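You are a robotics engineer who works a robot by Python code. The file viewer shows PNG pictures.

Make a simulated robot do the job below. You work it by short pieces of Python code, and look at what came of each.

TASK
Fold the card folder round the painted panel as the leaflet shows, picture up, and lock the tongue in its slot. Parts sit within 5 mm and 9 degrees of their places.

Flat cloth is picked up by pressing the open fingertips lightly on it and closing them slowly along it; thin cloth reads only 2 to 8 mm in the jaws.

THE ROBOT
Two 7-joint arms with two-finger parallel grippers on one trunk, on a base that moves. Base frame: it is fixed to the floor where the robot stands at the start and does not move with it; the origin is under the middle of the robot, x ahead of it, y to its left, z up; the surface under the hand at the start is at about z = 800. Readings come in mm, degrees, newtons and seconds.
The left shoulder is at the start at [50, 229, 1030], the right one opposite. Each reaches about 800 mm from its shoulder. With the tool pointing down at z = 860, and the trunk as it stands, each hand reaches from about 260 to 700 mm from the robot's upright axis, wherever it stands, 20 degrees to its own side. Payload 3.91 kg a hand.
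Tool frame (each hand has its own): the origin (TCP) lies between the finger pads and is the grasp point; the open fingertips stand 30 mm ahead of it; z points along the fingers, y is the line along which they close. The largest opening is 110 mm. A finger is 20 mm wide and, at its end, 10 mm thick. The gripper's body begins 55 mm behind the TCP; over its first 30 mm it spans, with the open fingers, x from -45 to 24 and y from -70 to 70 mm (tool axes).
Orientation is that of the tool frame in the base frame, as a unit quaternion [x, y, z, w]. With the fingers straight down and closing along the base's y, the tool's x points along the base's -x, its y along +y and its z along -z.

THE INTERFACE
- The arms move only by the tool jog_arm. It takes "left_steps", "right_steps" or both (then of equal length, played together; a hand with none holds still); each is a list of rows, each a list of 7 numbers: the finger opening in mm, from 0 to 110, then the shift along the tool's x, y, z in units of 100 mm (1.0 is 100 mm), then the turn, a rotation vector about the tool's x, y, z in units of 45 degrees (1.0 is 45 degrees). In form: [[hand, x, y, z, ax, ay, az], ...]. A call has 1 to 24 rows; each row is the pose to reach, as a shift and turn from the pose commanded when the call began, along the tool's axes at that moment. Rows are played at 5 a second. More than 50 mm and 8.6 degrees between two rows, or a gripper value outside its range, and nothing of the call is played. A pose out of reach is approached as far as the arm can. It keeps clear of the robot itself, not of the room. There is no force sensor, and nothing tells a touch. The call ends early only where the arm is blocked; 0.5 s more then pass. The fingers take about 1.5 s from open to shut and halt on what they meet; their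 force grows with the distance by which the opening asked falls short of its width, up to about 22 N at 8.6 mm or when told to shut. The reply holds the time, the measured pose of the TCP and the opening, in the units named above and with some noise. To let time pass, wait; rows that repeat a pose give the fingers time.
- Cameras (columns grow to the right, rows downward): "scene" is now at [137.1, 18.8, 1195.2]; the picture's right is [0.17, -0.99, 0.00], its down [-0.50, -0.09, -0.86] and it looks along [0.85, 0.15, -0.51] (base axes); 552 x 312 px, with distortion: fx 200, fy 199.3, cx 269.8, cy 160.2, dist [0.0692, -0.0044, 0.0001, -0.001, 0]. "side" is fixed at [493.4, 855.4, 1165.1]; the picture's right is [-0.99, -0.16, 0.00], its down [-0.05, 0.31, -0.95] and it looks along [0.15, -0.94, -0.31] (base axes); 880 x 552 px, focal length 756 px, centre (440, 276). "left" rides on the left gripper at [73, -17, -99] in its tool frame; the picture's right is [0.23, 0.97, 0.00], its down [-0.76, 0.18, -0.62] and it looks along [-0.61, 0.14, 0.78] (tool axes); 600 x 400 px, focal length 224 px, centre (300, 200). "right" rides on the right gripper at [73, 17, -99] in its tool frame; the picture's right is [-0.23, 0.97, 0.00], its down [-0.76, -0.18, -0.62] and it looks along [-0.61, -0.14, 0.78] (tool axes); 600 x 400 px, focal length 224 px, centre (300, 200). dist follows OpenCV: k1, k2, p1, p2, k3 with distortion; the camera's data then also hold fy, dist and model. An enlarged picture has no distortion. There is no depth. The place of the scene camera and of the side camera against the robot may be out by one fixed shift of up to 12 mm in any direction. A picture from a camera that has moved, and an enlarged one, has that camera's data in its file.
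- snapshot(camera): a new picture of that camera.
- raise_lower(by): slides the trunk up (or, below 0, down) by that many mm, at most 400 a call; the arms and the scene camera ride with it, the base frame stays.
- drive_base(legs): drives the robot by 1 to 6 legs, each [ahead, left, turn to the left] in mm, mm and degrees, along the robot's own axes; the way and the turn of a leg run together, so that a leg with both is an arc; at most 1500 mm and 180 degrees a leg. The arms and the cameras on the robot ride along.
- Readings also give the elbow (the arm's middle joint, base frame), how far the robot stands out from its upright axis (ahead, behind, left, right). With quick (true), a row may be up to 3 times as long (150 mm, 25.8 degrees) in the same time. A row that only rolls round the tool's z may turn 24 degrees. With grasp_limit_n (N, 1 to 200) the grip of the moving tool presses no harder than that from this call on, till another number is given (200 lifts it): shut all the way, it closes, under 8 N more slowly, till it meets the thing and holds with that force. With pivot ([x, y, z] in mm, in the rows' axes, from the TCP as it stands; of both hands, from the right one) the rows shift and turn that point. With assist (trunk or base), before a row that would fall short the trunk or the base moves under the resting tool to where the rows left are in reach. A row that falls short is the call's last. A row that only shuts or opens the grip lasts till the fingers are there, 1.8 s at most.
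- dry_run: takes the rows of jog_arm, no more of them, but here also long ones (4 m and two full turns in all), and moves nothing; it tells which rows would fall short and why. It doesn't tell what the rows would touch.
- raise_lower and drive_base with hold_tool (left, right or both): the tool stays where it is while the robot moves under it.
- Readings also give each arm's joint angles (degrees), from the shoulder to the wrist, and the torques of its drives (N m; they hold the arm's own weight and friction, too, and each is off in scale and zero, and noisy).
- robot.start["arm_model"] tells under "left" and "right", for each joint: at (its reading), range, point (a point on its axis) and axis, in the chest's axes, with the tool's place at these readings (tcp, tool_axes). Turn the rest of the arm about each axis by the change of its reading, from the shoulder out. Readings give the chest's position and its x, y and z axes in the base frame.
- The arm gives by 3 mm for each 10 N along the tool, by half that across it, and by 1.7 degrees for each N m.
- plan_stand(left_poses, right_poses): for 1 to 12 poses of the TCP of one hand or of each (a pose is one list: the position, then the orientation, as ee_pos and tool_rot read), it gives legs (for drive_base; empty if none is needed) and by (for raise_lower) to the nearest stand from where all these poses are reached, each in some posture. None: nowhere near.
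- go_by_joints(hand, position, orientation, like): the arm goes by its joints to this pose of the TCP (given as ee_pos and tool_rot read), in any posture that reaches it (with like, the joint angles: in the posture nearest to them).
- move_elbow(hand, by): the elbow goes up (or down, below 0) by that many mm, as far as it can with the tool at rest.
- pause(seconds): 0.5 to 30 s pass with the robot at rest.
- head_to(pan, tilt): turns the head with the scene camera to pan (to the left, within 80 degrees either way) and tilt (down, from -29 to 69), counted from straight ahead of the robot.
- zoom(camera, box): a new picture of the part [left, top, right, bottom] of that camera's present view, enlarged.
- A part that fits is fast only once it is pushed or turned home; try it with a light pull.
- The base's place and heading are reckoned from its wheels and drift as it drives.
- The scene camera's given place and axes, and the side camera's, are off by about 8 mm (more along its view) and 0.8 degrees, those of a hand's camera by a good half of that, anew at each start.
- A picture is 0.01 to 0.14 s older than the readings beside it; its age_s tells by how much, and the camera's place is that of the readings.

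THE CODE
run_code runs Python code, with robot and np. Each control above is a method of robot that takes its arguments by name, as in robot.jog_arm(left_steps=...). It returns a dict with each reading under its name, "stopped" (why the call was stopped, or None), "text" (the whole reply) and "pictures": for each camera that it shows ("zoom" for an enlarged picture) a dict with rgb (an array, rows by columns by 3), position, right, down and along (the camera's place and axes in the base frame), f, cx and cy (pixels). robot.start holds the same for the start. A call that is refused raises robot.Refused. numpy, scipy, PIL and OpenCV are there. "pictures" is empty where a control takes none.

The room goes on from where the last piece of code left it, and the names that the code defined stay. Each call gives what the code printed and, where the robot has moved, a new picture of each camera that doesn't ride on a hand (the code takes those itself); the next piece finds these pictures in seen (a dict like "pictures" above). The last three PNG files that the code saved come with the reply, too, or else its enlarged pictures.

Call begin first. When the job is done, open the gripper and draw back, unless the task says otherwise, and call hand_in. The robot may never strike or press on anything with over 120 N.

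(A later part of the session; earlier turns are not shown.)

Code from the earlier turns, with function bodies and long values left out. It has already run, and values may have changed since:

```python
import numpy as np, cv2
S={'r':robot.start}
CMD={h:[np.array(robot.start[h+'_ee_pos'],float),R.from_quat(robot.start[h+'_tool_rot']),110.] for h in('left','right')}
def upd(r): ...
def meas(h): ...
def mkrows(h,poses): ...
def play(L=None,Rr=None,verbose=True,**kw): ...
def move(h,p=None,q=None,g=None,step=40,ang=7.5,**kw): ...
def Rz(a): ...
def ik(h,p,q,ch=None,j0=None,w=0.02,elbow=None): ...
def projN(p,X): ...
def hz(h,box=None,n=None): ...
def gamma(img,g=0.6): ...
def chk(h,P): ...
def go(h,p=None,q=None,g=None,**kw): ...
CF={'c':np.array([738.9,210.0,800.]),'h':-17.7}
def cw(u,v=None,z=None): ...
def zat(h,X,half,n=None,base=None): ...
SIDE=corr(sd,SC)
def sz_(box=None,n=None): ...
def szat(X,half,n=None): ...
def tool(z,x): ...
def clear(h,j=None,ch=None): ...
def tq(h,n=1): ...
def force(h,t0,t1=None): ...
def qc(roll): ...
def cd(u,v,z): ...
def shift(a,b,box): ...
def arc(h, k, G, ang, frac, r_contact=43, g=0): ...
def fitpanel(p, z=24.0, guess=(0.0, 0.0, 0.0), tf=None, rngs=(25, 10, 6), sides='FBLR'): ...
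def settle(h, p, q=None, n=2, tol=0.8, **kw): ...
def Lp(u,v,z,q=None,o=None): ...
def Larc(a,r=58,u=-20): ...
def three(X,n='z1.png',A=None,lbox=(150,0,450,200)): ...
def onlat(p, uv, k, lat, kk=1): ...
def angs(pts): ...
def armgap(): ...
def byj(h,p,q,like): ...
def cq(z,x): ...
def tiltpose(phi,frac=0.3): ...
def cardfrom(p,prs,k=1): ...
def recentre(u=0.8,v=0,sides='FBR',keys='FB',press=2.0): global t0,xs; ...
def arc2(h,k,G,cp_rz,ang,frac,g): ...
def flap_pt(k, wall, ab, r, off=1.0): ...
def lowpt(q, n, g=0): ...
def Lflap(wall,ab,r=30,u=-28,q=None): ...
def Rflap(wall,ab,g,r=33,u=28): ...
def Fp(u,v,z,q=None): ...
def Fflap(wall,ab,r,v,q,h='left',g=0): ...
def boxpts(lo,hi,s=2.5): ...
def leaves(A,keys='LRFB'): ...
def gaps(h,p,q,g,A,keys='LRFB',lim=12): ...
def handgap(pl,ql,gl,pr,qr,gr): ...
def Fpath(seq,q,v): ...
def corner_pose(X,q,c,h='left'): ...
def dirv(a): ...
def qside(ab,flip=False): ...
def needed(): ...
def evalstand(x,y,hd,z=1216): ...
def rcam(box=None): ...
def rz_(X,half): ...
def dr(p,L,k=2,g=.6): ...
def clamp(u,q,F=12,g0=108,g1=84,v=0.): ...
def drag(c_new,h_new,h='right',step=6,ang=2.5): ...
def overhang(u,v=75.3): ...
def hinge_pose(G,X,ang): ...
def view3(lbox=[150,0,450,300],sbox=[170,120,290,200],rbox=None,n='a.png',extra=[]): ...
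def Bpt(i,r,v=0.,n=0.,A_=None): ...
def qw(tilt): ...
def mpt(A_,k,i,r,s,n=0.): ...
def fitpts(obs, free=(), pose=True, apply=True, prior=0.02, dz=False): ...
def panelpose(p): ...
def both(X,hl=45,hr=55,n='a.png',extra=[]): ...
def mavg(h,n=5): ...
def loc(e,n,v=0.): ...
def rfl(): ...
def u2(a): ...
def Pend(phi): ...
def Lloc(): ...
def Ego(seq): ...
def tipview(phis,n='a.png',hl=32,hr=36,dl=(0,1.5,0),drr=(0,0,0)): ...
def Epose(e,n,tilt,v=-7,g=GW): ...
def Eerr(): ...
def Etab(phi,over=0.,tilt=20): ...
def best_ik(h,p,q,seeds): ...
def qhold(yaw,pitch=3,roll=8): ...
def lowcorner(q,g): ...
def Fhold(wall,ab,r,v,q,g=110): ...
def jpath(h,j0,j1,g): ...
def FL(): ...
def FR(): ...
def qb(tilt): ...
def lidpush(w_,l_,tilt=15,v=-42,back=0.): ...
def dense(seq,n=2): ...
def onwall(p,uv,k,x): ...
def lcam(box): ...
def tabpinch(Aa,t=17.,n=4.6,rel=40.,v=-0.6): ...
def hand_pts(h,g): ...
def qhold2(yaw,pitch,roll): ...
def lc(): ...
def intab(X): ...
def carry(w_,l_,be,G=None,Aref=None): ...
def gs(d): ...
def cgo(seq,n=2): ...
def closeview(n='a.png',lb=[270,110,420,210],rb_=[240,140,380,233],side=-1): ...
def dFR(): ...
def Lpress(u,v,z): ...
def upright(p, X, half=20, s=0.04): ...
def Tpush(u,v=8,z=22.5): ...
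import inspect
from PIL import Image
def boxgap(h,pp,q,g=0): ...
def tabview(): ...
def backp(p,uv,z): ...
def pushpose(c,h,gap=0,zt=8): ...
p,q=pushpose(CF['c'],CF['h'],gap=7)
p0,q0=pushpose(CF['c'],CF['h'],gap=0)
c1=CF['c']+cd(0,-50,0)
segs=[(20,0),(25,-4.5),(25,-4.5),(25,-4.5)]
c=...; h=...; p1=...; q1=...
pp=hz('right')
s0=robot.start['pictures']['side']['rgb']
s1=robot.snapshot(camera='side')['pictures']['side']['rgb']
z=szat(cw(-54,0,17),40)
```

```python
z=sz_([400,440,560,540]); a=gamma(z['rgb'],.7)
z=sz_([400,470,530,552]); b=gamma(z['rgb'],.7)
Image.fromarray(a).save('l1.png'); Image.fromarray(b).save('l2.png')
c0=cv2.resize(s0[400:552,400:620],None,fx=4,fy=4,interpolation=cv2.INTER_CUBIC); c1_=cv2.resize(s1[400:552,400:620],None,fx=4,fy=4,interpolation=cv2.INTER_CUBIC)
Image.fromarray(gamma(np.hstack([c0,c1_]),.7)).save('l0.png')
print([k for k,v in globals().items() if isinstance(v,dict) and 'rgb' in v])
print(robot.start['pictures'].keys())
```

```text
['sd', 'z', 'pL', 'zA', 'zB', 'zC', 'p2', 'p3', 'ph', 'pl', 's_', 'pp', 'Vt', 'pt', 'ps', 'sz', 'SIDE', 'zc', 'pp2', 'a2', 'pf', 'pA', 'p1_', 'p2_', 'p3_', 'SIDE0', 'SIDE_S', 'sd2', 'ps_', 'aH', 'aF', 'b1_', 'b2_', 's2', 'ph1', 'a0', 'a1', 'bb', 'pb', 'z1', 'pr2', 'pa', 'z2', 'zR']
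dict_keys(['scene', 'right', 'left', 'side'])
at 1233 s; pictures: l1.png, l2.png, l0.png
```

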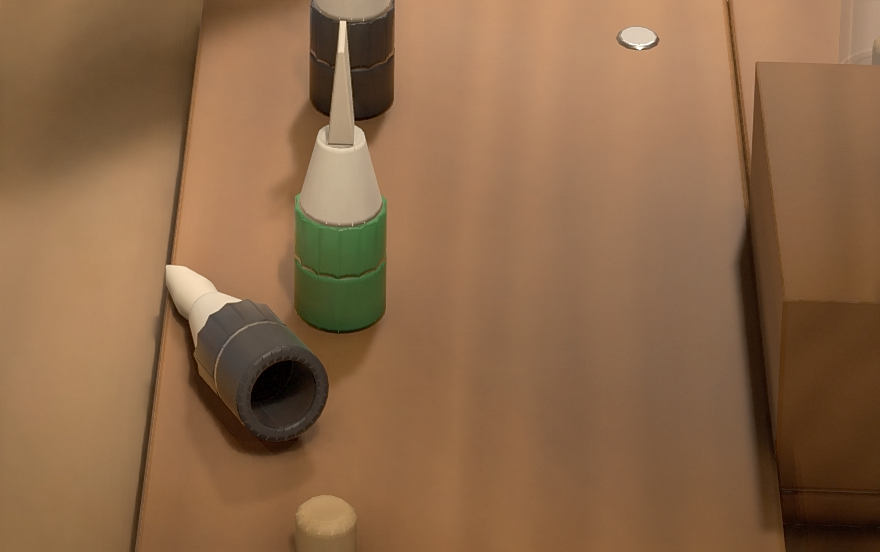

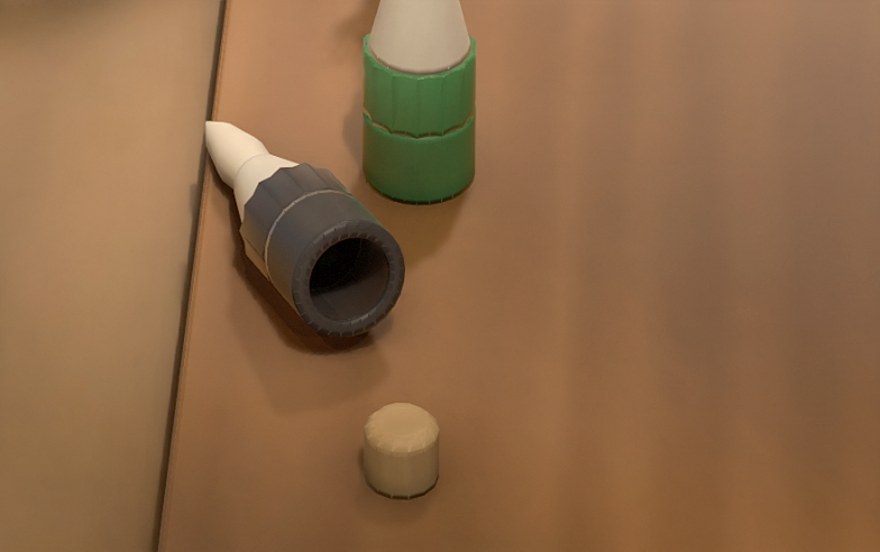

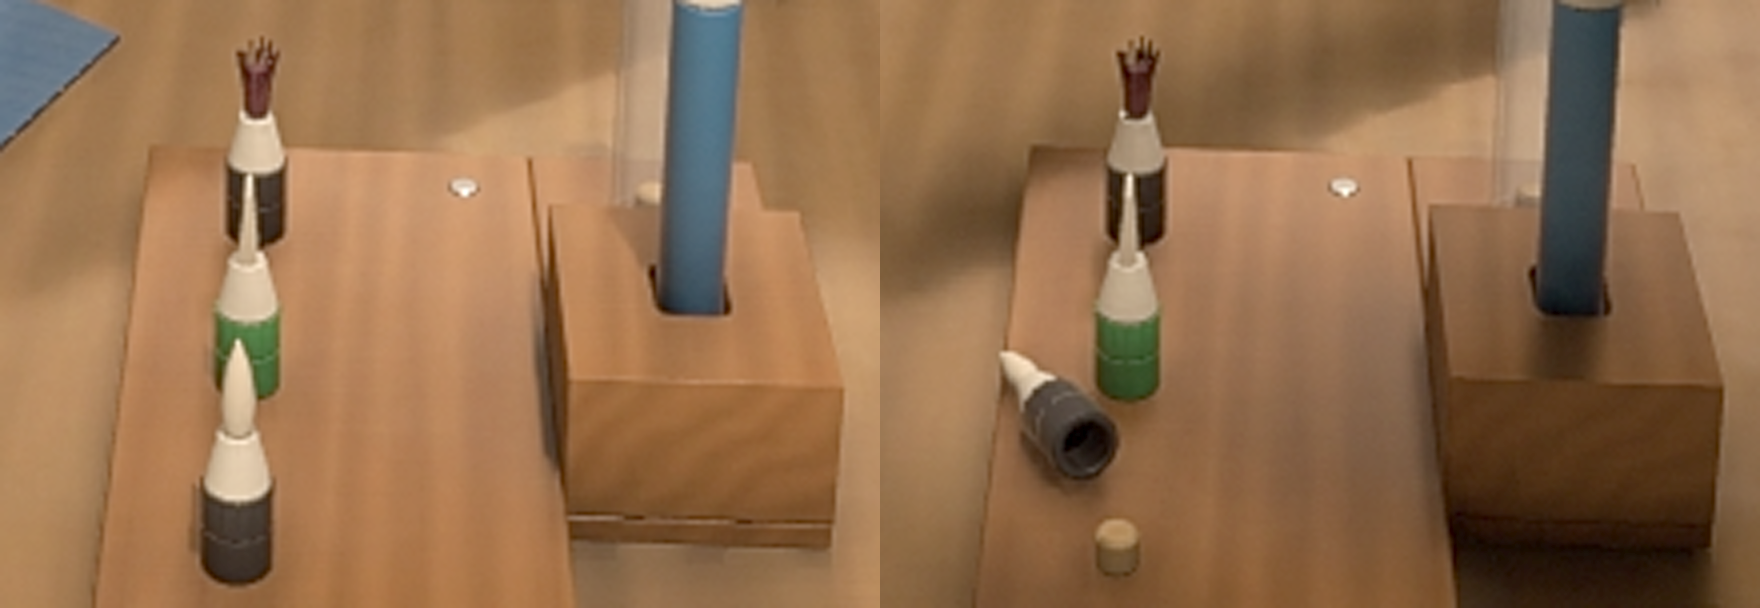

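```python
def npd(p): return {k:(np.array(v,float) if isinstance(v,(list,tuple)) else v) for k,v in p.items()}
SD=npd(SIDE)
print({k:v for k,v in SD.items() if k!='rgb'})
for name,uv,z_ in [('peg base',(459.3,540),806),('green base',(461.8,495.5),806),('red base',(464,457.5),806),('socket',(451.3,511.5),813),('tip',(430.2,488.3),813),('pen',(573,475),845)]:
    print(name,backp(SD,np.array(uv)-.5,z_).round(1))
names=[k for k,v in globals().items() if isinstance(v,dict) and 'rgb' in v and v['rgb'].shape[:2]==(552,880) and abs(v['f']-756)<5]
print(names)
Image.fromarray(np.hstack([cv2.resize(globals()[k]['rgb'][400:552,400:560],None,fx=1.5,fy=1.5) for k in names[:8]])).save('l0.png')
```

```text
{'position': array([ 486.26,  845.22, 1165.98]), 'right': array([-0.99, -0.16, -0.  ]), 'down': array([-0.05,  0.31, -0.95]), 'along': array([ 0.15, -0.94, -0.31]), 'f': 755.6, 'cx': 440.0, 'cy': 276.0, 'age_s': 0.064}
peg base [548.7 380.7 806. ]
green base [554.4 325.2 806. ]
red base [560.1 268.7 806. ]
socket [558.2 357.2 813. ]
tip [579.5 329.6 813. ]
pen [467.8 342.3 845. ]
['sd', 'SIDE', 'SIDE0', 'SIDE_S', 'sd2', 'SD']
at 1233 s; pictures: l0.png
```

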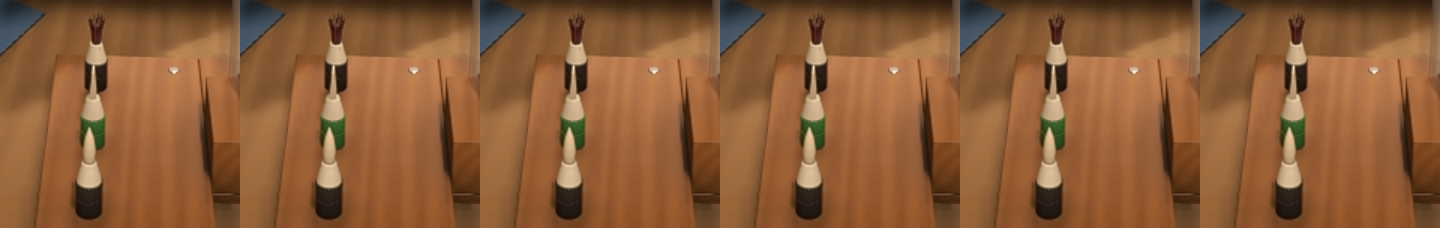

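```python
qV=tool([0,0,-1],[0,1,0])
views=[]
j=np.array(S['r']['right_joint angles'],float)
for p_ in [(600,335,960),(530,345,975)]:
    j,er,_=ik('right',np.array(p_,float),qV,j0=j,w=0.01); print(er,j.round(),clear('right',j))
go('right',(600,335,1000),qV)
go('right',(600,335,940),qV); print(clear('right'))
upd(robot.pause(seconds=0.5))
vA=zat('right',(560,352,812),70); Image.fromarray(gamma(vA['rgb'],.7)).save('l0.png')
pp=hz('right'); Image.fromarray(gamma(pp['rgb'],.7)).save('l1.png')
```

```text
0.00022797553399743172 [  97.   52. -107.  111.  -90.   77.  -52.] {'upper': 226, 'fore': 151, 'wrist': 155, 'body': 150, 'cam': 248, 'camz': 1035, 'elbow': array([ 358.,  169., 1216.])}
0.00031236203062952035 [ 100.   62. -108.  127.  -92.   80.  -46.] {'upper': 272, 'fore': 188, 'wrist': 171, 'body': 160, 'cam': 263, 'camz': 1050, 'elbow': array([ 305.,  153., 1219.])}
right at [ 599.7  333.8 1000.4] err [-0.3 -1.2  0.4] 0.5 deg w 89.8
   elbow [352.6, 172.0, 1240.2] j [102.7, 52.2, -107.6, 111.7, -85.6, 79.8, -52.2]
right at [598.4 333.2 940.3] err [-1.6 -1.8  0.3] 0.3 deg w 89.8
   elbow [358.2, 170.0, 1216.3] j [95.7, 50.9, -110.3, 109.9, -92.0, 73.8, -51.4]
{'upper': 223, 'fore': 143, 'wrist': 153, 'body': 149, 'cam': 247, 'camz': 1015, 'elbow': array([ 361.,  170., 1214.])}
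at 1236 s; pictures: scene, side, l0.png, l1.png
```

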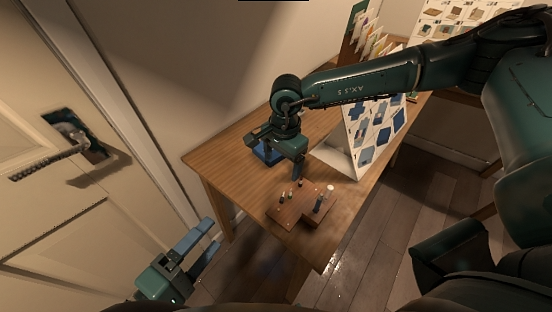

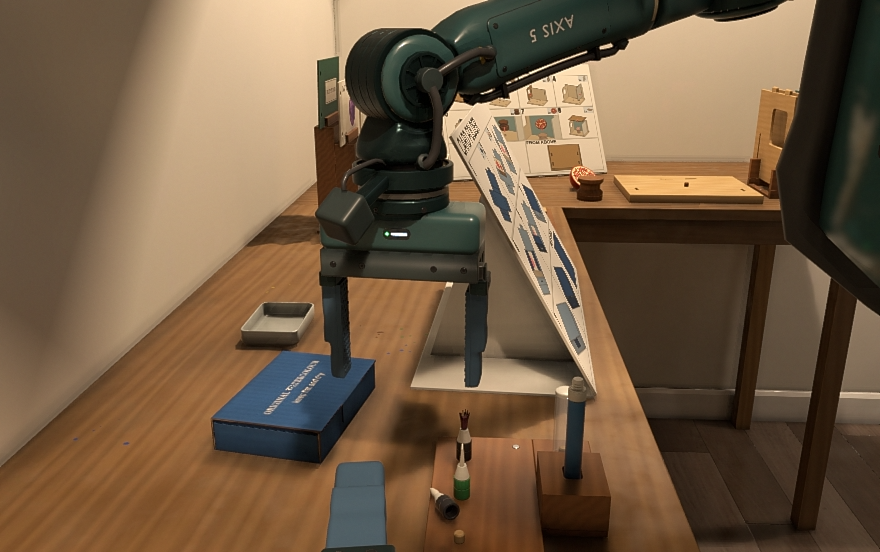

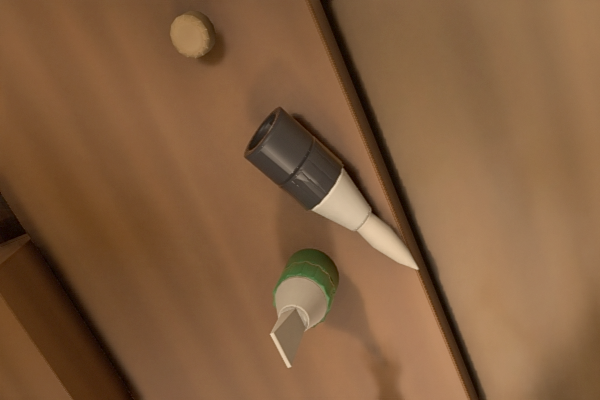

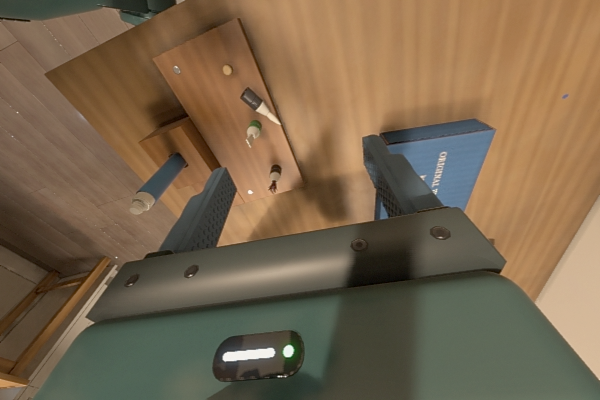

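```python
go('right',(600,420,945),qV); upd(robot.pause(seconds=0.5))
vB=zat('right',(560,352,812),60); Image.fromarray(gamma(vB['rgb'],.7)).save('l0.png')
go('right',(545,330,975),qV); upd(robot.pause(seconds=0.5)); print(clear('right'))
vC=zat('right',(560,352,812),60); Image.fromarray(gamma(vC['rgb'],.7)).save('l1.png')
Image.fromarray(np.vstack([np.hstack([cv2.resize(gamma(v['rgb'],.7),None,fx=1.5,fy=1.5,interpolation=cv2.INTER_CUBIC) for v in (vA,vB)]),np.hstack([cv2.resize(gamma(vC['rgb'],.7),None,fx=1.5,fy=1.5,interpolation=cv2.INTER_CUBIC),np.zeros((600,900,3),np.uint8)])])).save('l2.png')
```

```text
right at [599.7 419.3 946. ] err [-0.3 -0.7  1. ] 0.2 deg w 89.8
   elbow [414.1, 199.6, 1222.7] j [96.9, 39.5, -110.3, 114.5, -91.8, 73.3, -35.7]
right at [545.8 330.4 975.5] err [0.8 0.4 0.5] 0.4 deg w 89.8
   elbow [307.6, 155.3, 1223.8] j [101.8, 60.9, -110.3, 122.5, -90.4, 78.3, -49.5]
{'upper': 271, 'fore': 173, 'wrist': 153, 'body': 145, 'cam': 246, 'camz': 1050, 'elbow': array([ 310.,  154., 1225.])}
at 1239 s; pictures: scene, side, l0.png, l1.png, l2.png
```

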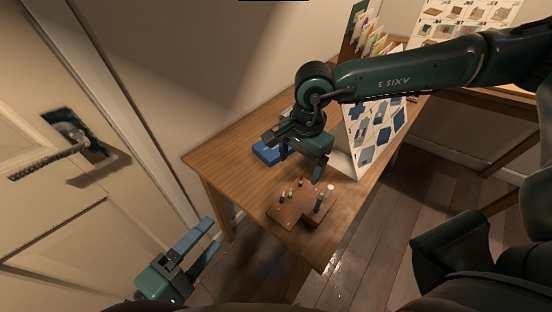

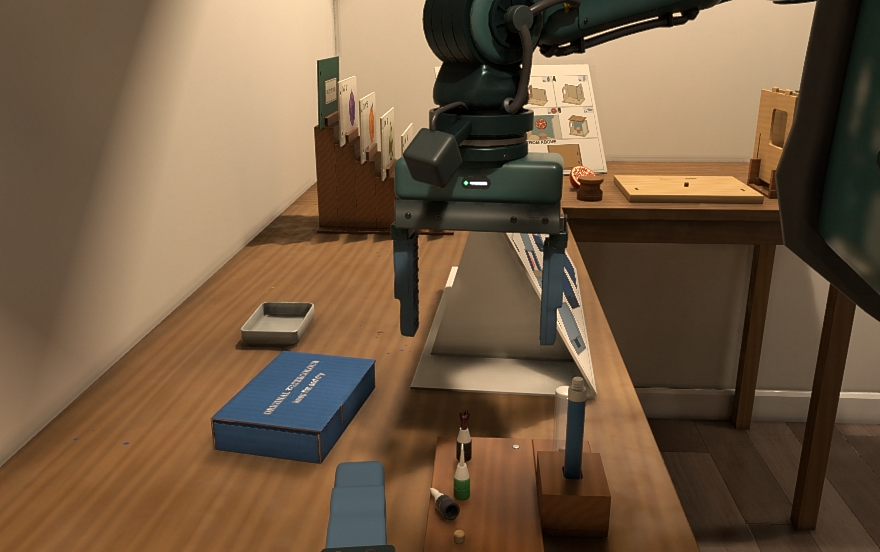

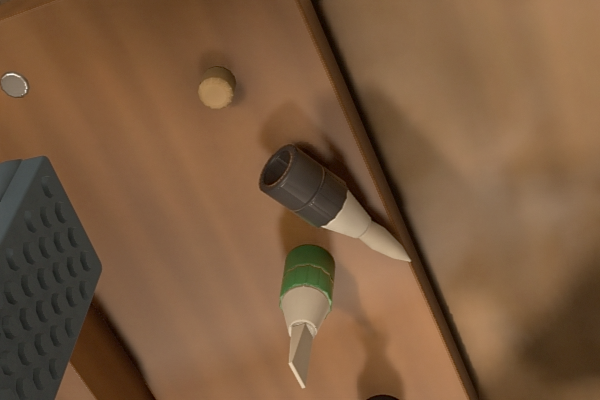

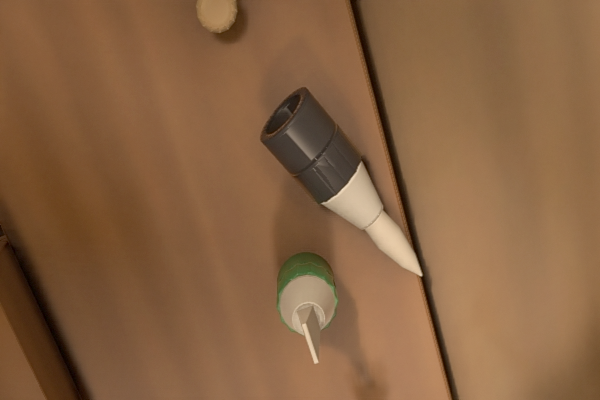

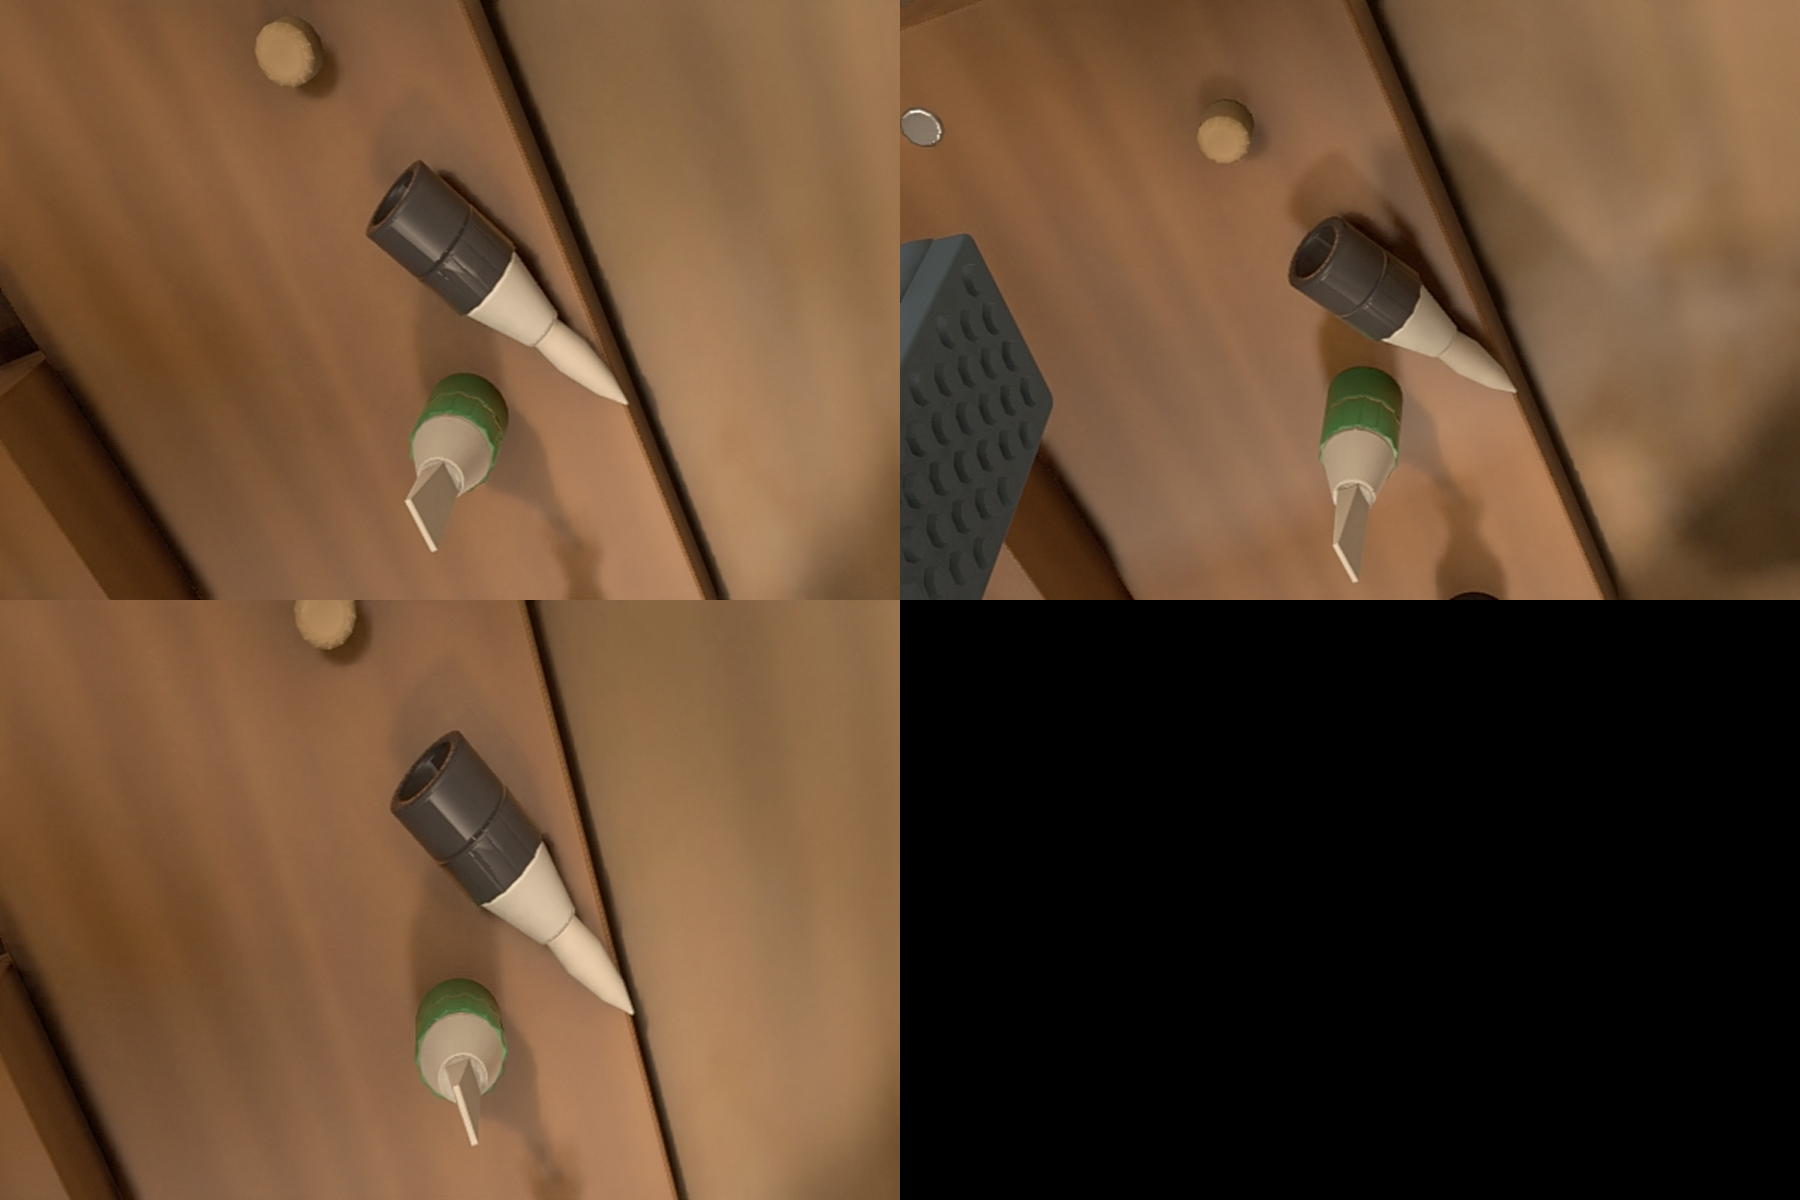

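```python
def ray(p,uv):
    p=npd(p); d=p['along']+p['right']*(uv[0]-p['cx'])/p['f']+p['down']*(uv[1]-p['cy'])/p['f']; return p['position'],d/np.linalg.norm(d)
def tri(rs):
    A_=np.zeros((3,3)); b=np.zeros(3)
    for o,d in rs: M=np.eye(3)-np.outer(d,d); A_+=M; b+=M@o
    X=np.linalg.solve(A_,b); return X,[round(float(np.linalg.norm(np.cross(X-o,d))),1) for o,d in rs]
obs={'peg':[(287,52),(323,139),(324,22),(459.3,533.8)],'sock':[(394,198),(416,253),(425,171),(451.5,511.5)],'collar':[(491,284),(502,313),(512,274),None],'neck':[(547,333),(548,343),(561,329),None],'tip':[(627,404),(616,391),(633,415),(430.2,488.5)],'gtip':[(421,525),(446,562),(466,514),(462.4,443.8)]}
PT={}
for k,o in obs.items():
    rs=[ray(v,np.array(u)/1.5) for v,u in zip((vA,vB,vC),o[:3])]
    X,e=tri(rs); PT[k]=X; s=''
    if o[3]: s=tri(rs+[ray(SD,o[3])])
    print(k,X.round(1),e,s)
d=np.linalg.norm(PT['sock']-vA['position']); print('dia',np.hypot(418-367,161-236)/1.5*d/vA['f'],'peg dia',66/1.5*(PT['peg']-vA['position'])@vA['along']/vA['f'], vA['f'])
```

```text
peg [551.6 389.9 820.3] [0.7, 0.2, 0.5] (array([550.09, 389.17, 817.23]), [1.4, 1.0, 1.1, 2.5])
sock [560.6 370.7 826.2] [0.0, 0.2, 0.3] (array([558.91, 369.32, 821.51]), [0.7, 1.4, 1.7, 2.6])
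collar [569.7 355.6 823.7] [0.2, 0.6, 0.4] 
neck [575.  346.4 821. ] [0.1, 0.4, 0.3] 
tip [583.3 331.7 817.4] [0.1, 0.2, 0.1] (array([582.04, 329.63, 812.74]), [0.6, 1.2, 1.6, 2.5])
gtip [557.7 336.4 860.3] [0.2, 0.1, 0.2] (array([556.12, 335.01, 858.16]), [0.8, 1.1, 1.7, 3.3])
dia 14.693179137481593 peg dia 9.139366610811798 958.1
at 1239 s; pictures: none, as the robot has not moved
```

```python
print('pen top',tri([ray(pp,(138,207)),ray(SD,(578,379))]))
ah=(PT['tip']-PT['sock'])*[1,1,0]; ah/=np.linalg.norm(ah); nn=np.array([-ah[1],ah[0],0]); print(ah,nn,np.degrees(np.arctan2(ah[1],ah[0])))
G=PT['sock']+ah*5; qG=tool([0,0,-1],-ah)
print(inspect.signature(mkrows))
go('right',(G[0]+10,G[1],975),qG,23)
go('right',(G[0],G[1],930),qG,23)
settle('right',(G[0],G[1],900),qG)
vD=zat('right',(560,360,818),75); Image.fromarray(gamma(vD['rgb'],.7)).save('l0.png')
z=sz_([400,400,560,552]); Image.fromarray(gamma(z['rgb'],.7)).save('l1.png')
print(meas('right')[0],{k:projN(npd(vD),v).round() for k,v in PT.items()})
```

```text
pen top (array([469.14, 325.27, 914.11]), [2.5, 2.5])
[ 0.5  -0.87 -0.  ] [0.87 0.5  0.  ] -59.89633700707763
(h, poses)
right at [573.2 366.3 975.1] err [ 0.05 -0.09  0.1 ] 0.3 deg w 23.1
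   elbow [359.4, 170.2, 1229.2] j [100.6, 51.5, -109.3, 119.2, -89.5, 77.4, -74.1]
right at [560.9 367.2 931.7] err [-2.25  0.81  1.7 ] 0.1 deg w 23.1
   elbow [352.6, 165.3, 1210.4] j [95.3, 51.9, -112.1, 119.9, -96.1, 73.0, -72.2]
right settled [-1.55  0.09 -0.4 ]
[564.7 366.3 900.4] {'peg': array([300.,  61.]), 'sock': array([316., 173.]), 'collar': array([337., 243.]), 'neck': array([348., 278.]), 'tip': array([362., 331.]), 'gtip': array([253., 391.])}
at 1243 s; pictures: scene, side, l0.png, l1.png
```

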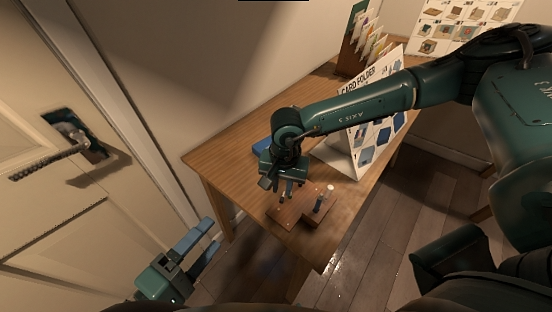

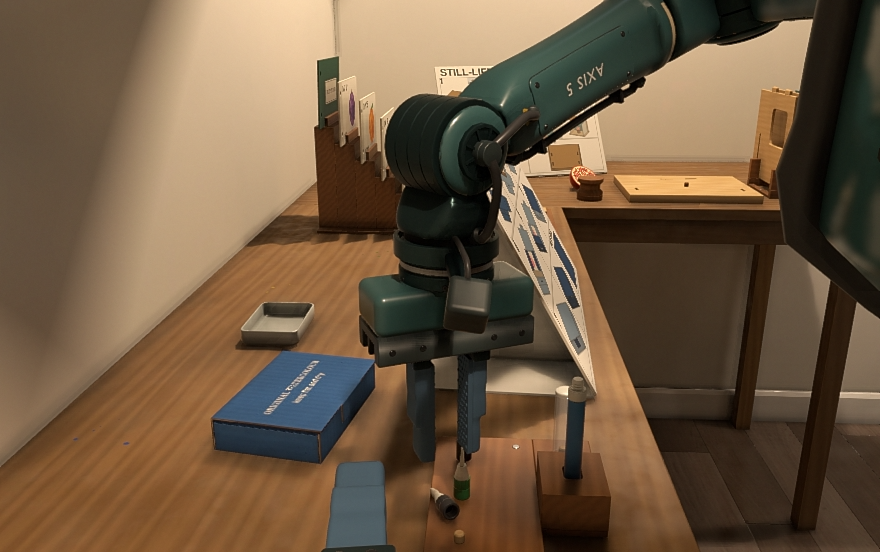

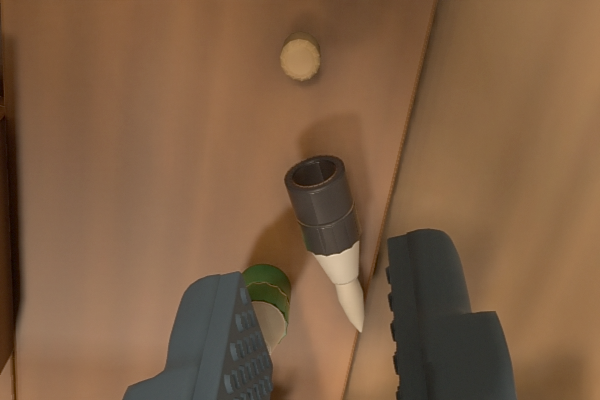

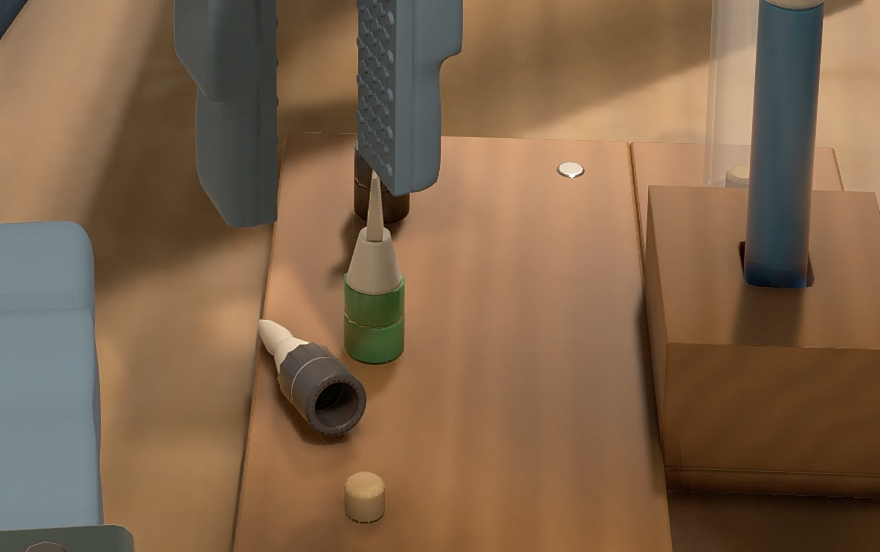

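```python
settle('right',(G[0],G[1],882),qG,step=6)
settle('right',(G[0],G[1],862),qG,step=5)
vE=zat('right',(562,362,822),75); Image.fromarray(gamma(vE['rgb'],.7)).save('l0.png')
z=sz_([400,440,540,552]); Image.fromarray(gamma(z['rgb'],.7)).save('l1.png')
print(meas('right')[0],{k:projN(npd(vE),v).round() for k,v in PT.items()})
```

```text
right settled [0.35 0.59 0.7 ]
right settled [-0.25 -0.91  1.8 ]
[563.4 367.3 860.2] {'peg': array([286.,  38.]), 'sock': array([306., 171.]), 'collar': array([332., 248.]), 'neck': array([344., 285.]), 'tip': array([362., 340.]), 'gtip': array([228., 440.])}
at 1247 s; pictures: scene, side, l0.png, l1.png
```

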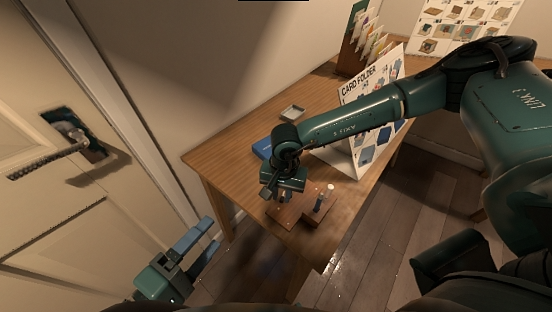

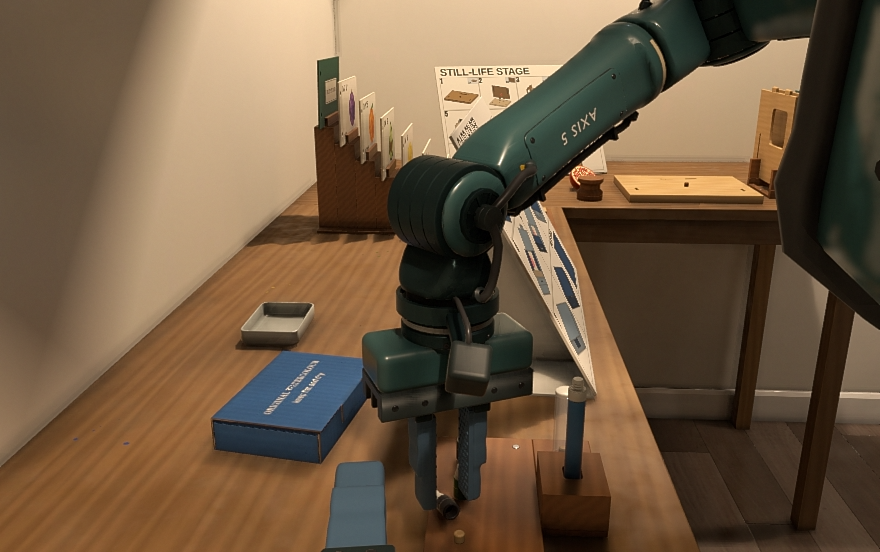

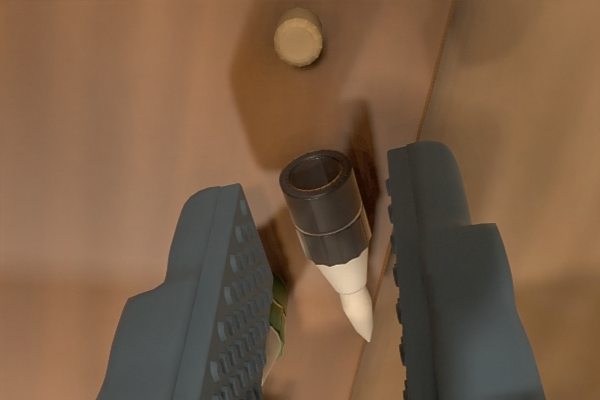

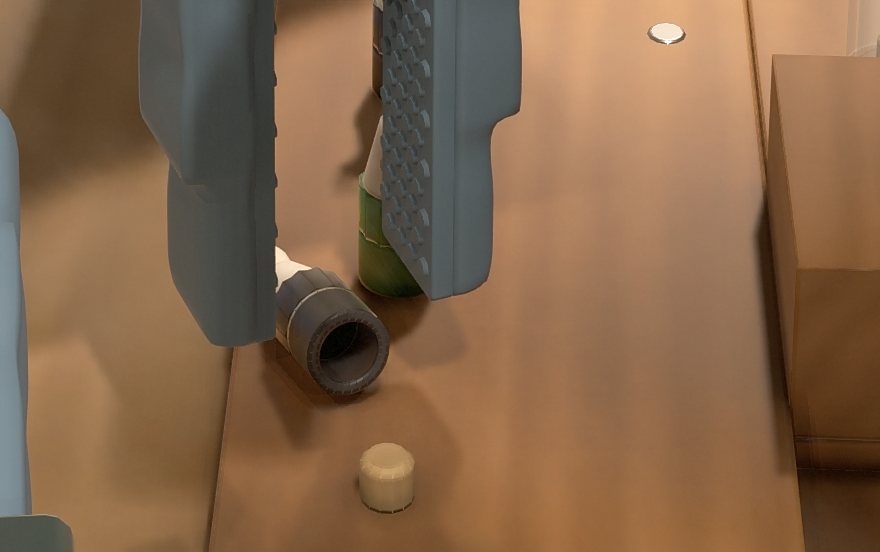

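```python
E=npd(vE); P_=meas('right')[0]
fl=backp(E,(239,184),P_[2]-30); fr=backp(E,(388,151),P_[2]-30); mid=(fl+fr)/2
print(fl,fr,np.linalg.norm(fl-fr))
for z_ in (820,822,824):
    s_=backp(E,(316,174),z_); print(z_,'lat',(s_-mid)@nn,'along',(s_-mid)@ah, 'tip',(backp(E,(370,341),z_-8.8)-mid)@nn)
t0=tq('right',3)
for i in range(5):
    move('right',CMD['right'][0]+[0,0,-2.2],verbose=False); F=force('right',t0,tq('right',2)); print(meas('right')[0],F.round(1))
    if F[2]>1.5: break
vE=zat('right',(562,362,822),75); Image.fromarray(gamma(vE['rgb'],.7)).save('l0.png')
z=sz_([400,464,540,552]); Image.fromarray(gamma(z['rgb'],.7)).save('l1.png')
```

```text
[549.98 366.91 830.2 ] [572.37 380.11 830.2 ] 25.98269068296462
820 lat -1.2385924791402338 along 6.251187171925559 tip -0.9233942997185329
822 lat -0.9425434528585956 along 5.273227535624951 tip -0.6479807621944829
824 lat -0.6464944265769575 along 4.295267899324342 tip -0.3725672246703867
[562.1 368.  858.3] [-0.3 -0.  -0.7]
[562.3 368.  855.8] [ 0.   0.1 -0.4]
[561.8 368.1 854.2] [ 0.1  0.3 -0. ]
[562.6 367.1 851.9] [-0.3 -0.   0.9]
[563.9 366.8 850.1] [-0.1 -0.  -0.5]
at 1253 s; pictures: scene, side, l0.png, l1.png
```

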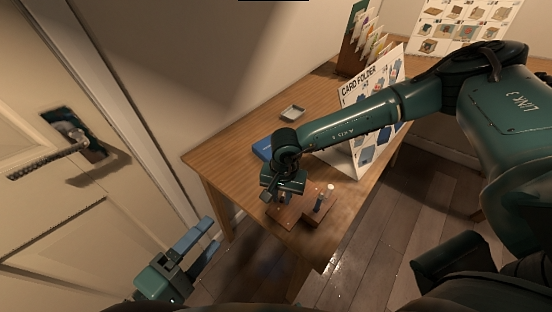

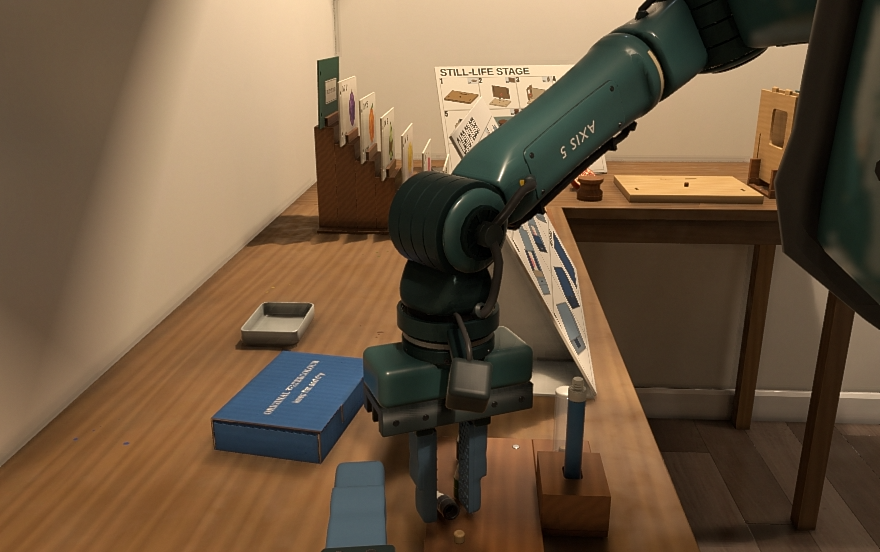

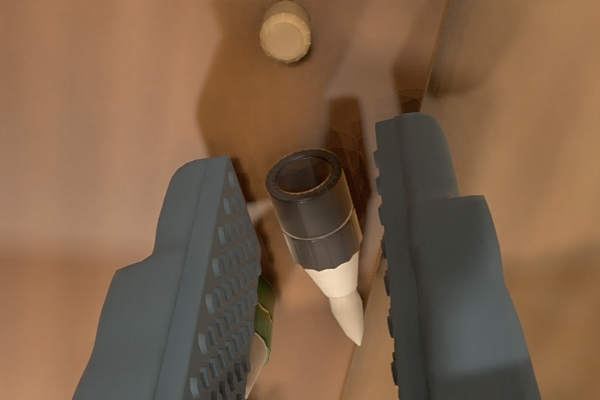

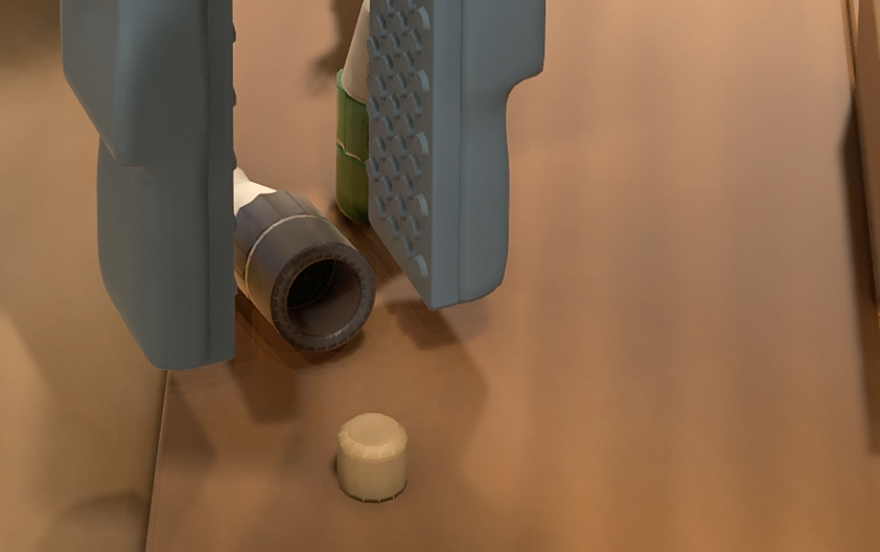

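```python
for i in range(2):
    move('right',CMD['right'][0]+[0,0,-1.8],verbose=False); F=force('right',t0,tq('right',2)); print(meas('right')[0],F.round(1))
    if F[2]>1.5: break
Pg=meas('right')[0].copy()
r=play(None,[(CMD['right'][0],CMD['right'][1],0)]*2,grasp_limit_n=6)
upd(robot.pause(seconds=1.0)); print('w',S['r']['right_gripper_width'])
vE=zat('right',(562,362,822),75); a=gamma(vE['rgb'],.7)
move('right',CMD['right'][0]+[0,0,8],step=3)
vF=zat('right',(562,362,830),75); Image.fromarray(np.hstack([a,gamma(vF['rgb'],.7)])).save('l0.png')
z=sz_([400,464,540,552]); Image.fromarray(gamma(z['rgb'],.7)).save('l1.png')
```

```text
[561.6 365.7 848.6] [-0.  -0.  -0.7]
[561.9 366.8 846.9] [ 0.   0.  -0.6]
right at [561.9 366.8 846.9] err [-0.89  0.35  1.39] 0.2 deg w 12.8
w 12.8
right at [562.8 367.1 854.4] err [0.01 0.65 0.89] 0.2 deg w 12.8
at 1258 s; pictures: scene, side, l0.png, l1.png
```

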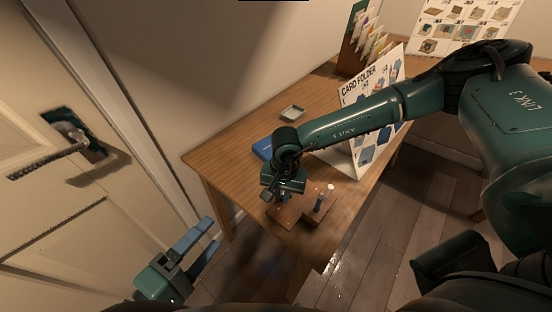

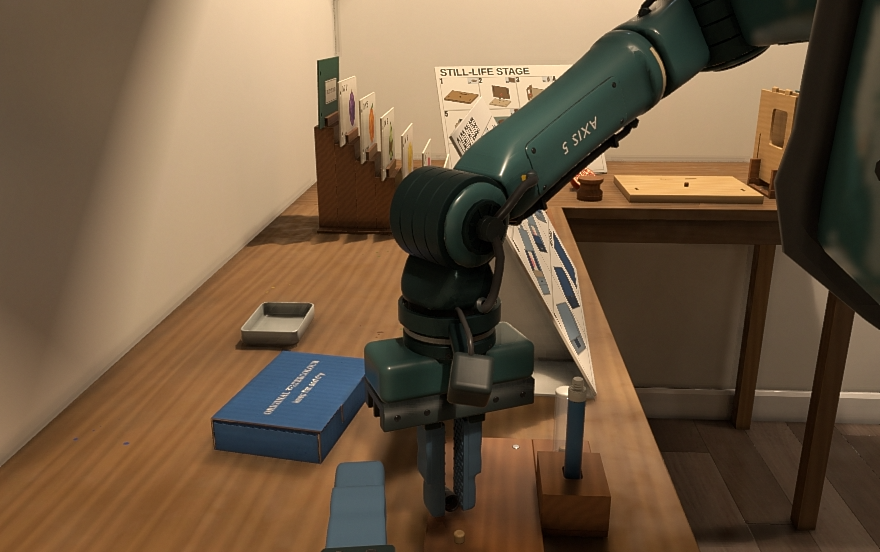

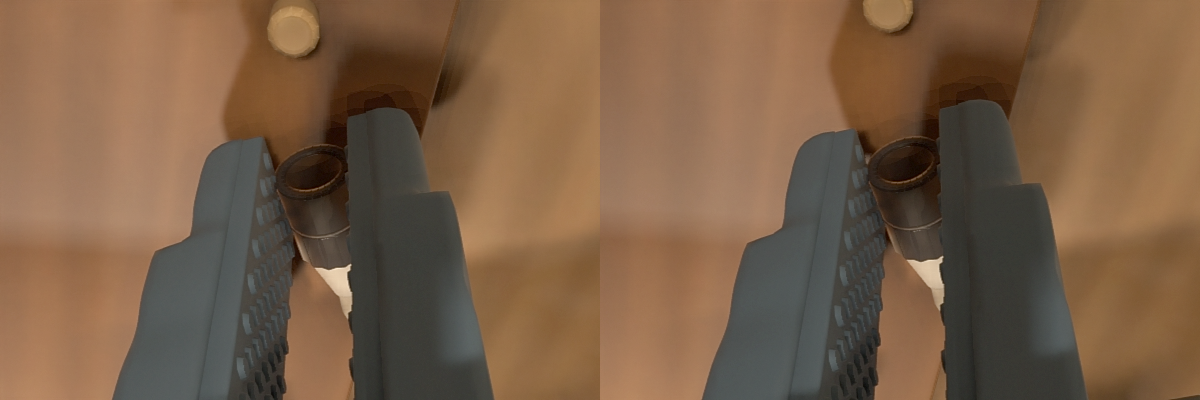

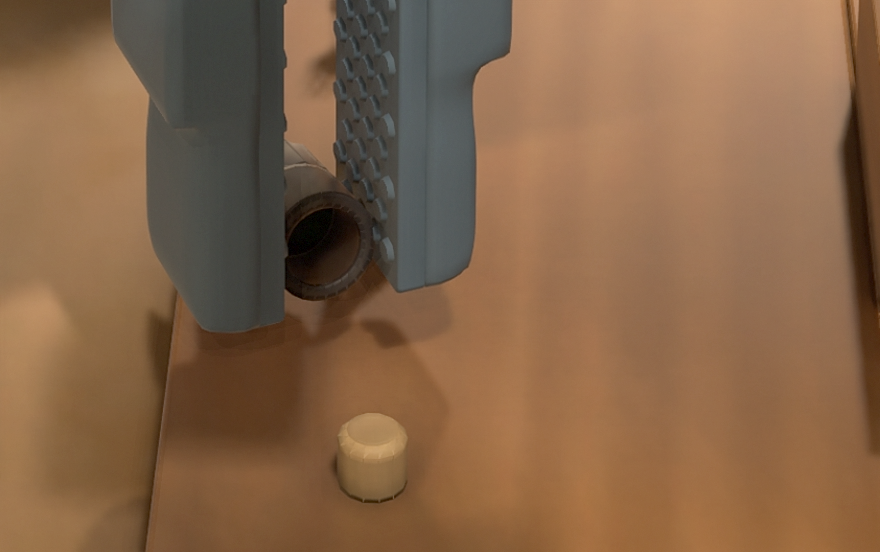

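```python
move('right',CMD['right'][0]+[0,0,45],step=8,verbose=False)
go('right',(580,372,940),step=20)
go('right',(665,380,940),step=25)
for hd in (60,0,-75):
    go('right',None,tool([0,0,-1],Rz(hd).apply([1,0,0])))
print(clear('right'),S['r']['right_gripper_width'])
qS=CMD['right'][1]
go('right',(665,380,860),step=20)
settle('right',(665,380,839),step=6)
t0=tq('right',3)
for i in range(12):
    move('right',CMD['right'][0]+[0,0,-1.0],verbose=False); F=force('right',t0,tq('right',2)); print(meas('right')[0],F.round(1))
    if F[2]>1.3: break
vE=zat('right',(665,380,808),75); Image.fromarray(gamma(vE['rgb'],.7)).save('l0.png')
z=szat((665,380,808),50); Image.fromarray(gamma(z['rgb'],.7)).save('l1.png')
```

```text
right at [578.1 370.8 941.1] err [-1.9 -1.2  1.1] 0.2 deg w 12.8
   elbow [373.2, 174.3, 1218.1] j [96.5, 49.1, -111.2, 117.2, -93.7, 73.7, -72.7]
right at [664.1 381.2 939.6] err [-0.9  1.2 -0.4] 0.3 deg w 12.8
   elbow [432.0, 209.4, 1213.3] j [95.3, 36.1, -109.0, 97.6, -87.5, 73.5, -80.1]
right at [665.  381.  940.9] err [0.  1.  0.9] 0.4 deg w 12.8
   elbow [430.1, 211.5, 1214.2] j [95.4, 36.2, -109.2, 97.6, -87.5, 73.3, -20.3]
right at [665.5 380.9 941. ] err [0.5 0.9 1. ] 0.6 deg w 12.8
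   elbow [428.0, 208.7, 1217.1] j [95.4, 36.0, -109.6, 97.2, -87.1, 73.0, 39.9]
right at [664.9 381.1 941.1] err [-0.1  1.1  1.1] 0.4 deg w 12.8
   elbow [431.5, 209.3, 1219.9] j [95.7, 36.0, -110.2, 97.5, -87.3, 72.4, 114.8]
{'upper': 179, 'fore': 154, 'wrist': 208, 'body': 206, 'cam': 150, 'camz': 1015, 'elbow': array([ 432.,  211., 1219.])} 12.8
right at [663.3 380.1 859.3] err [-1.7  0.1 -0.7] 0.6 deg w 12.8
   elbow [448.3, 222.5, 1184.3] j [88.8, 32.7, -115.7, 92.4, -92.1, 63.4, 114.7]
right settled [0.8 0.  0. ]
[665.1 380.5 839. ] [-0.1  0.1  0.5]
[664.8 379.4 837.6] [-0.1 -0.3  0.1]
[665.5 380.  837.3] [-0.2  0.   0.9]
[664.6 379.6 835.7] [-0.3 -0.2  0.4]
[664.5 380.4 835.7] [ 0.4  0.2 -0.5]
[663.1 381.4 835.1] [ 0.6 -0.9  2.7]
at 1278 s; pictures: scene, side, l0.png, l1.png
```

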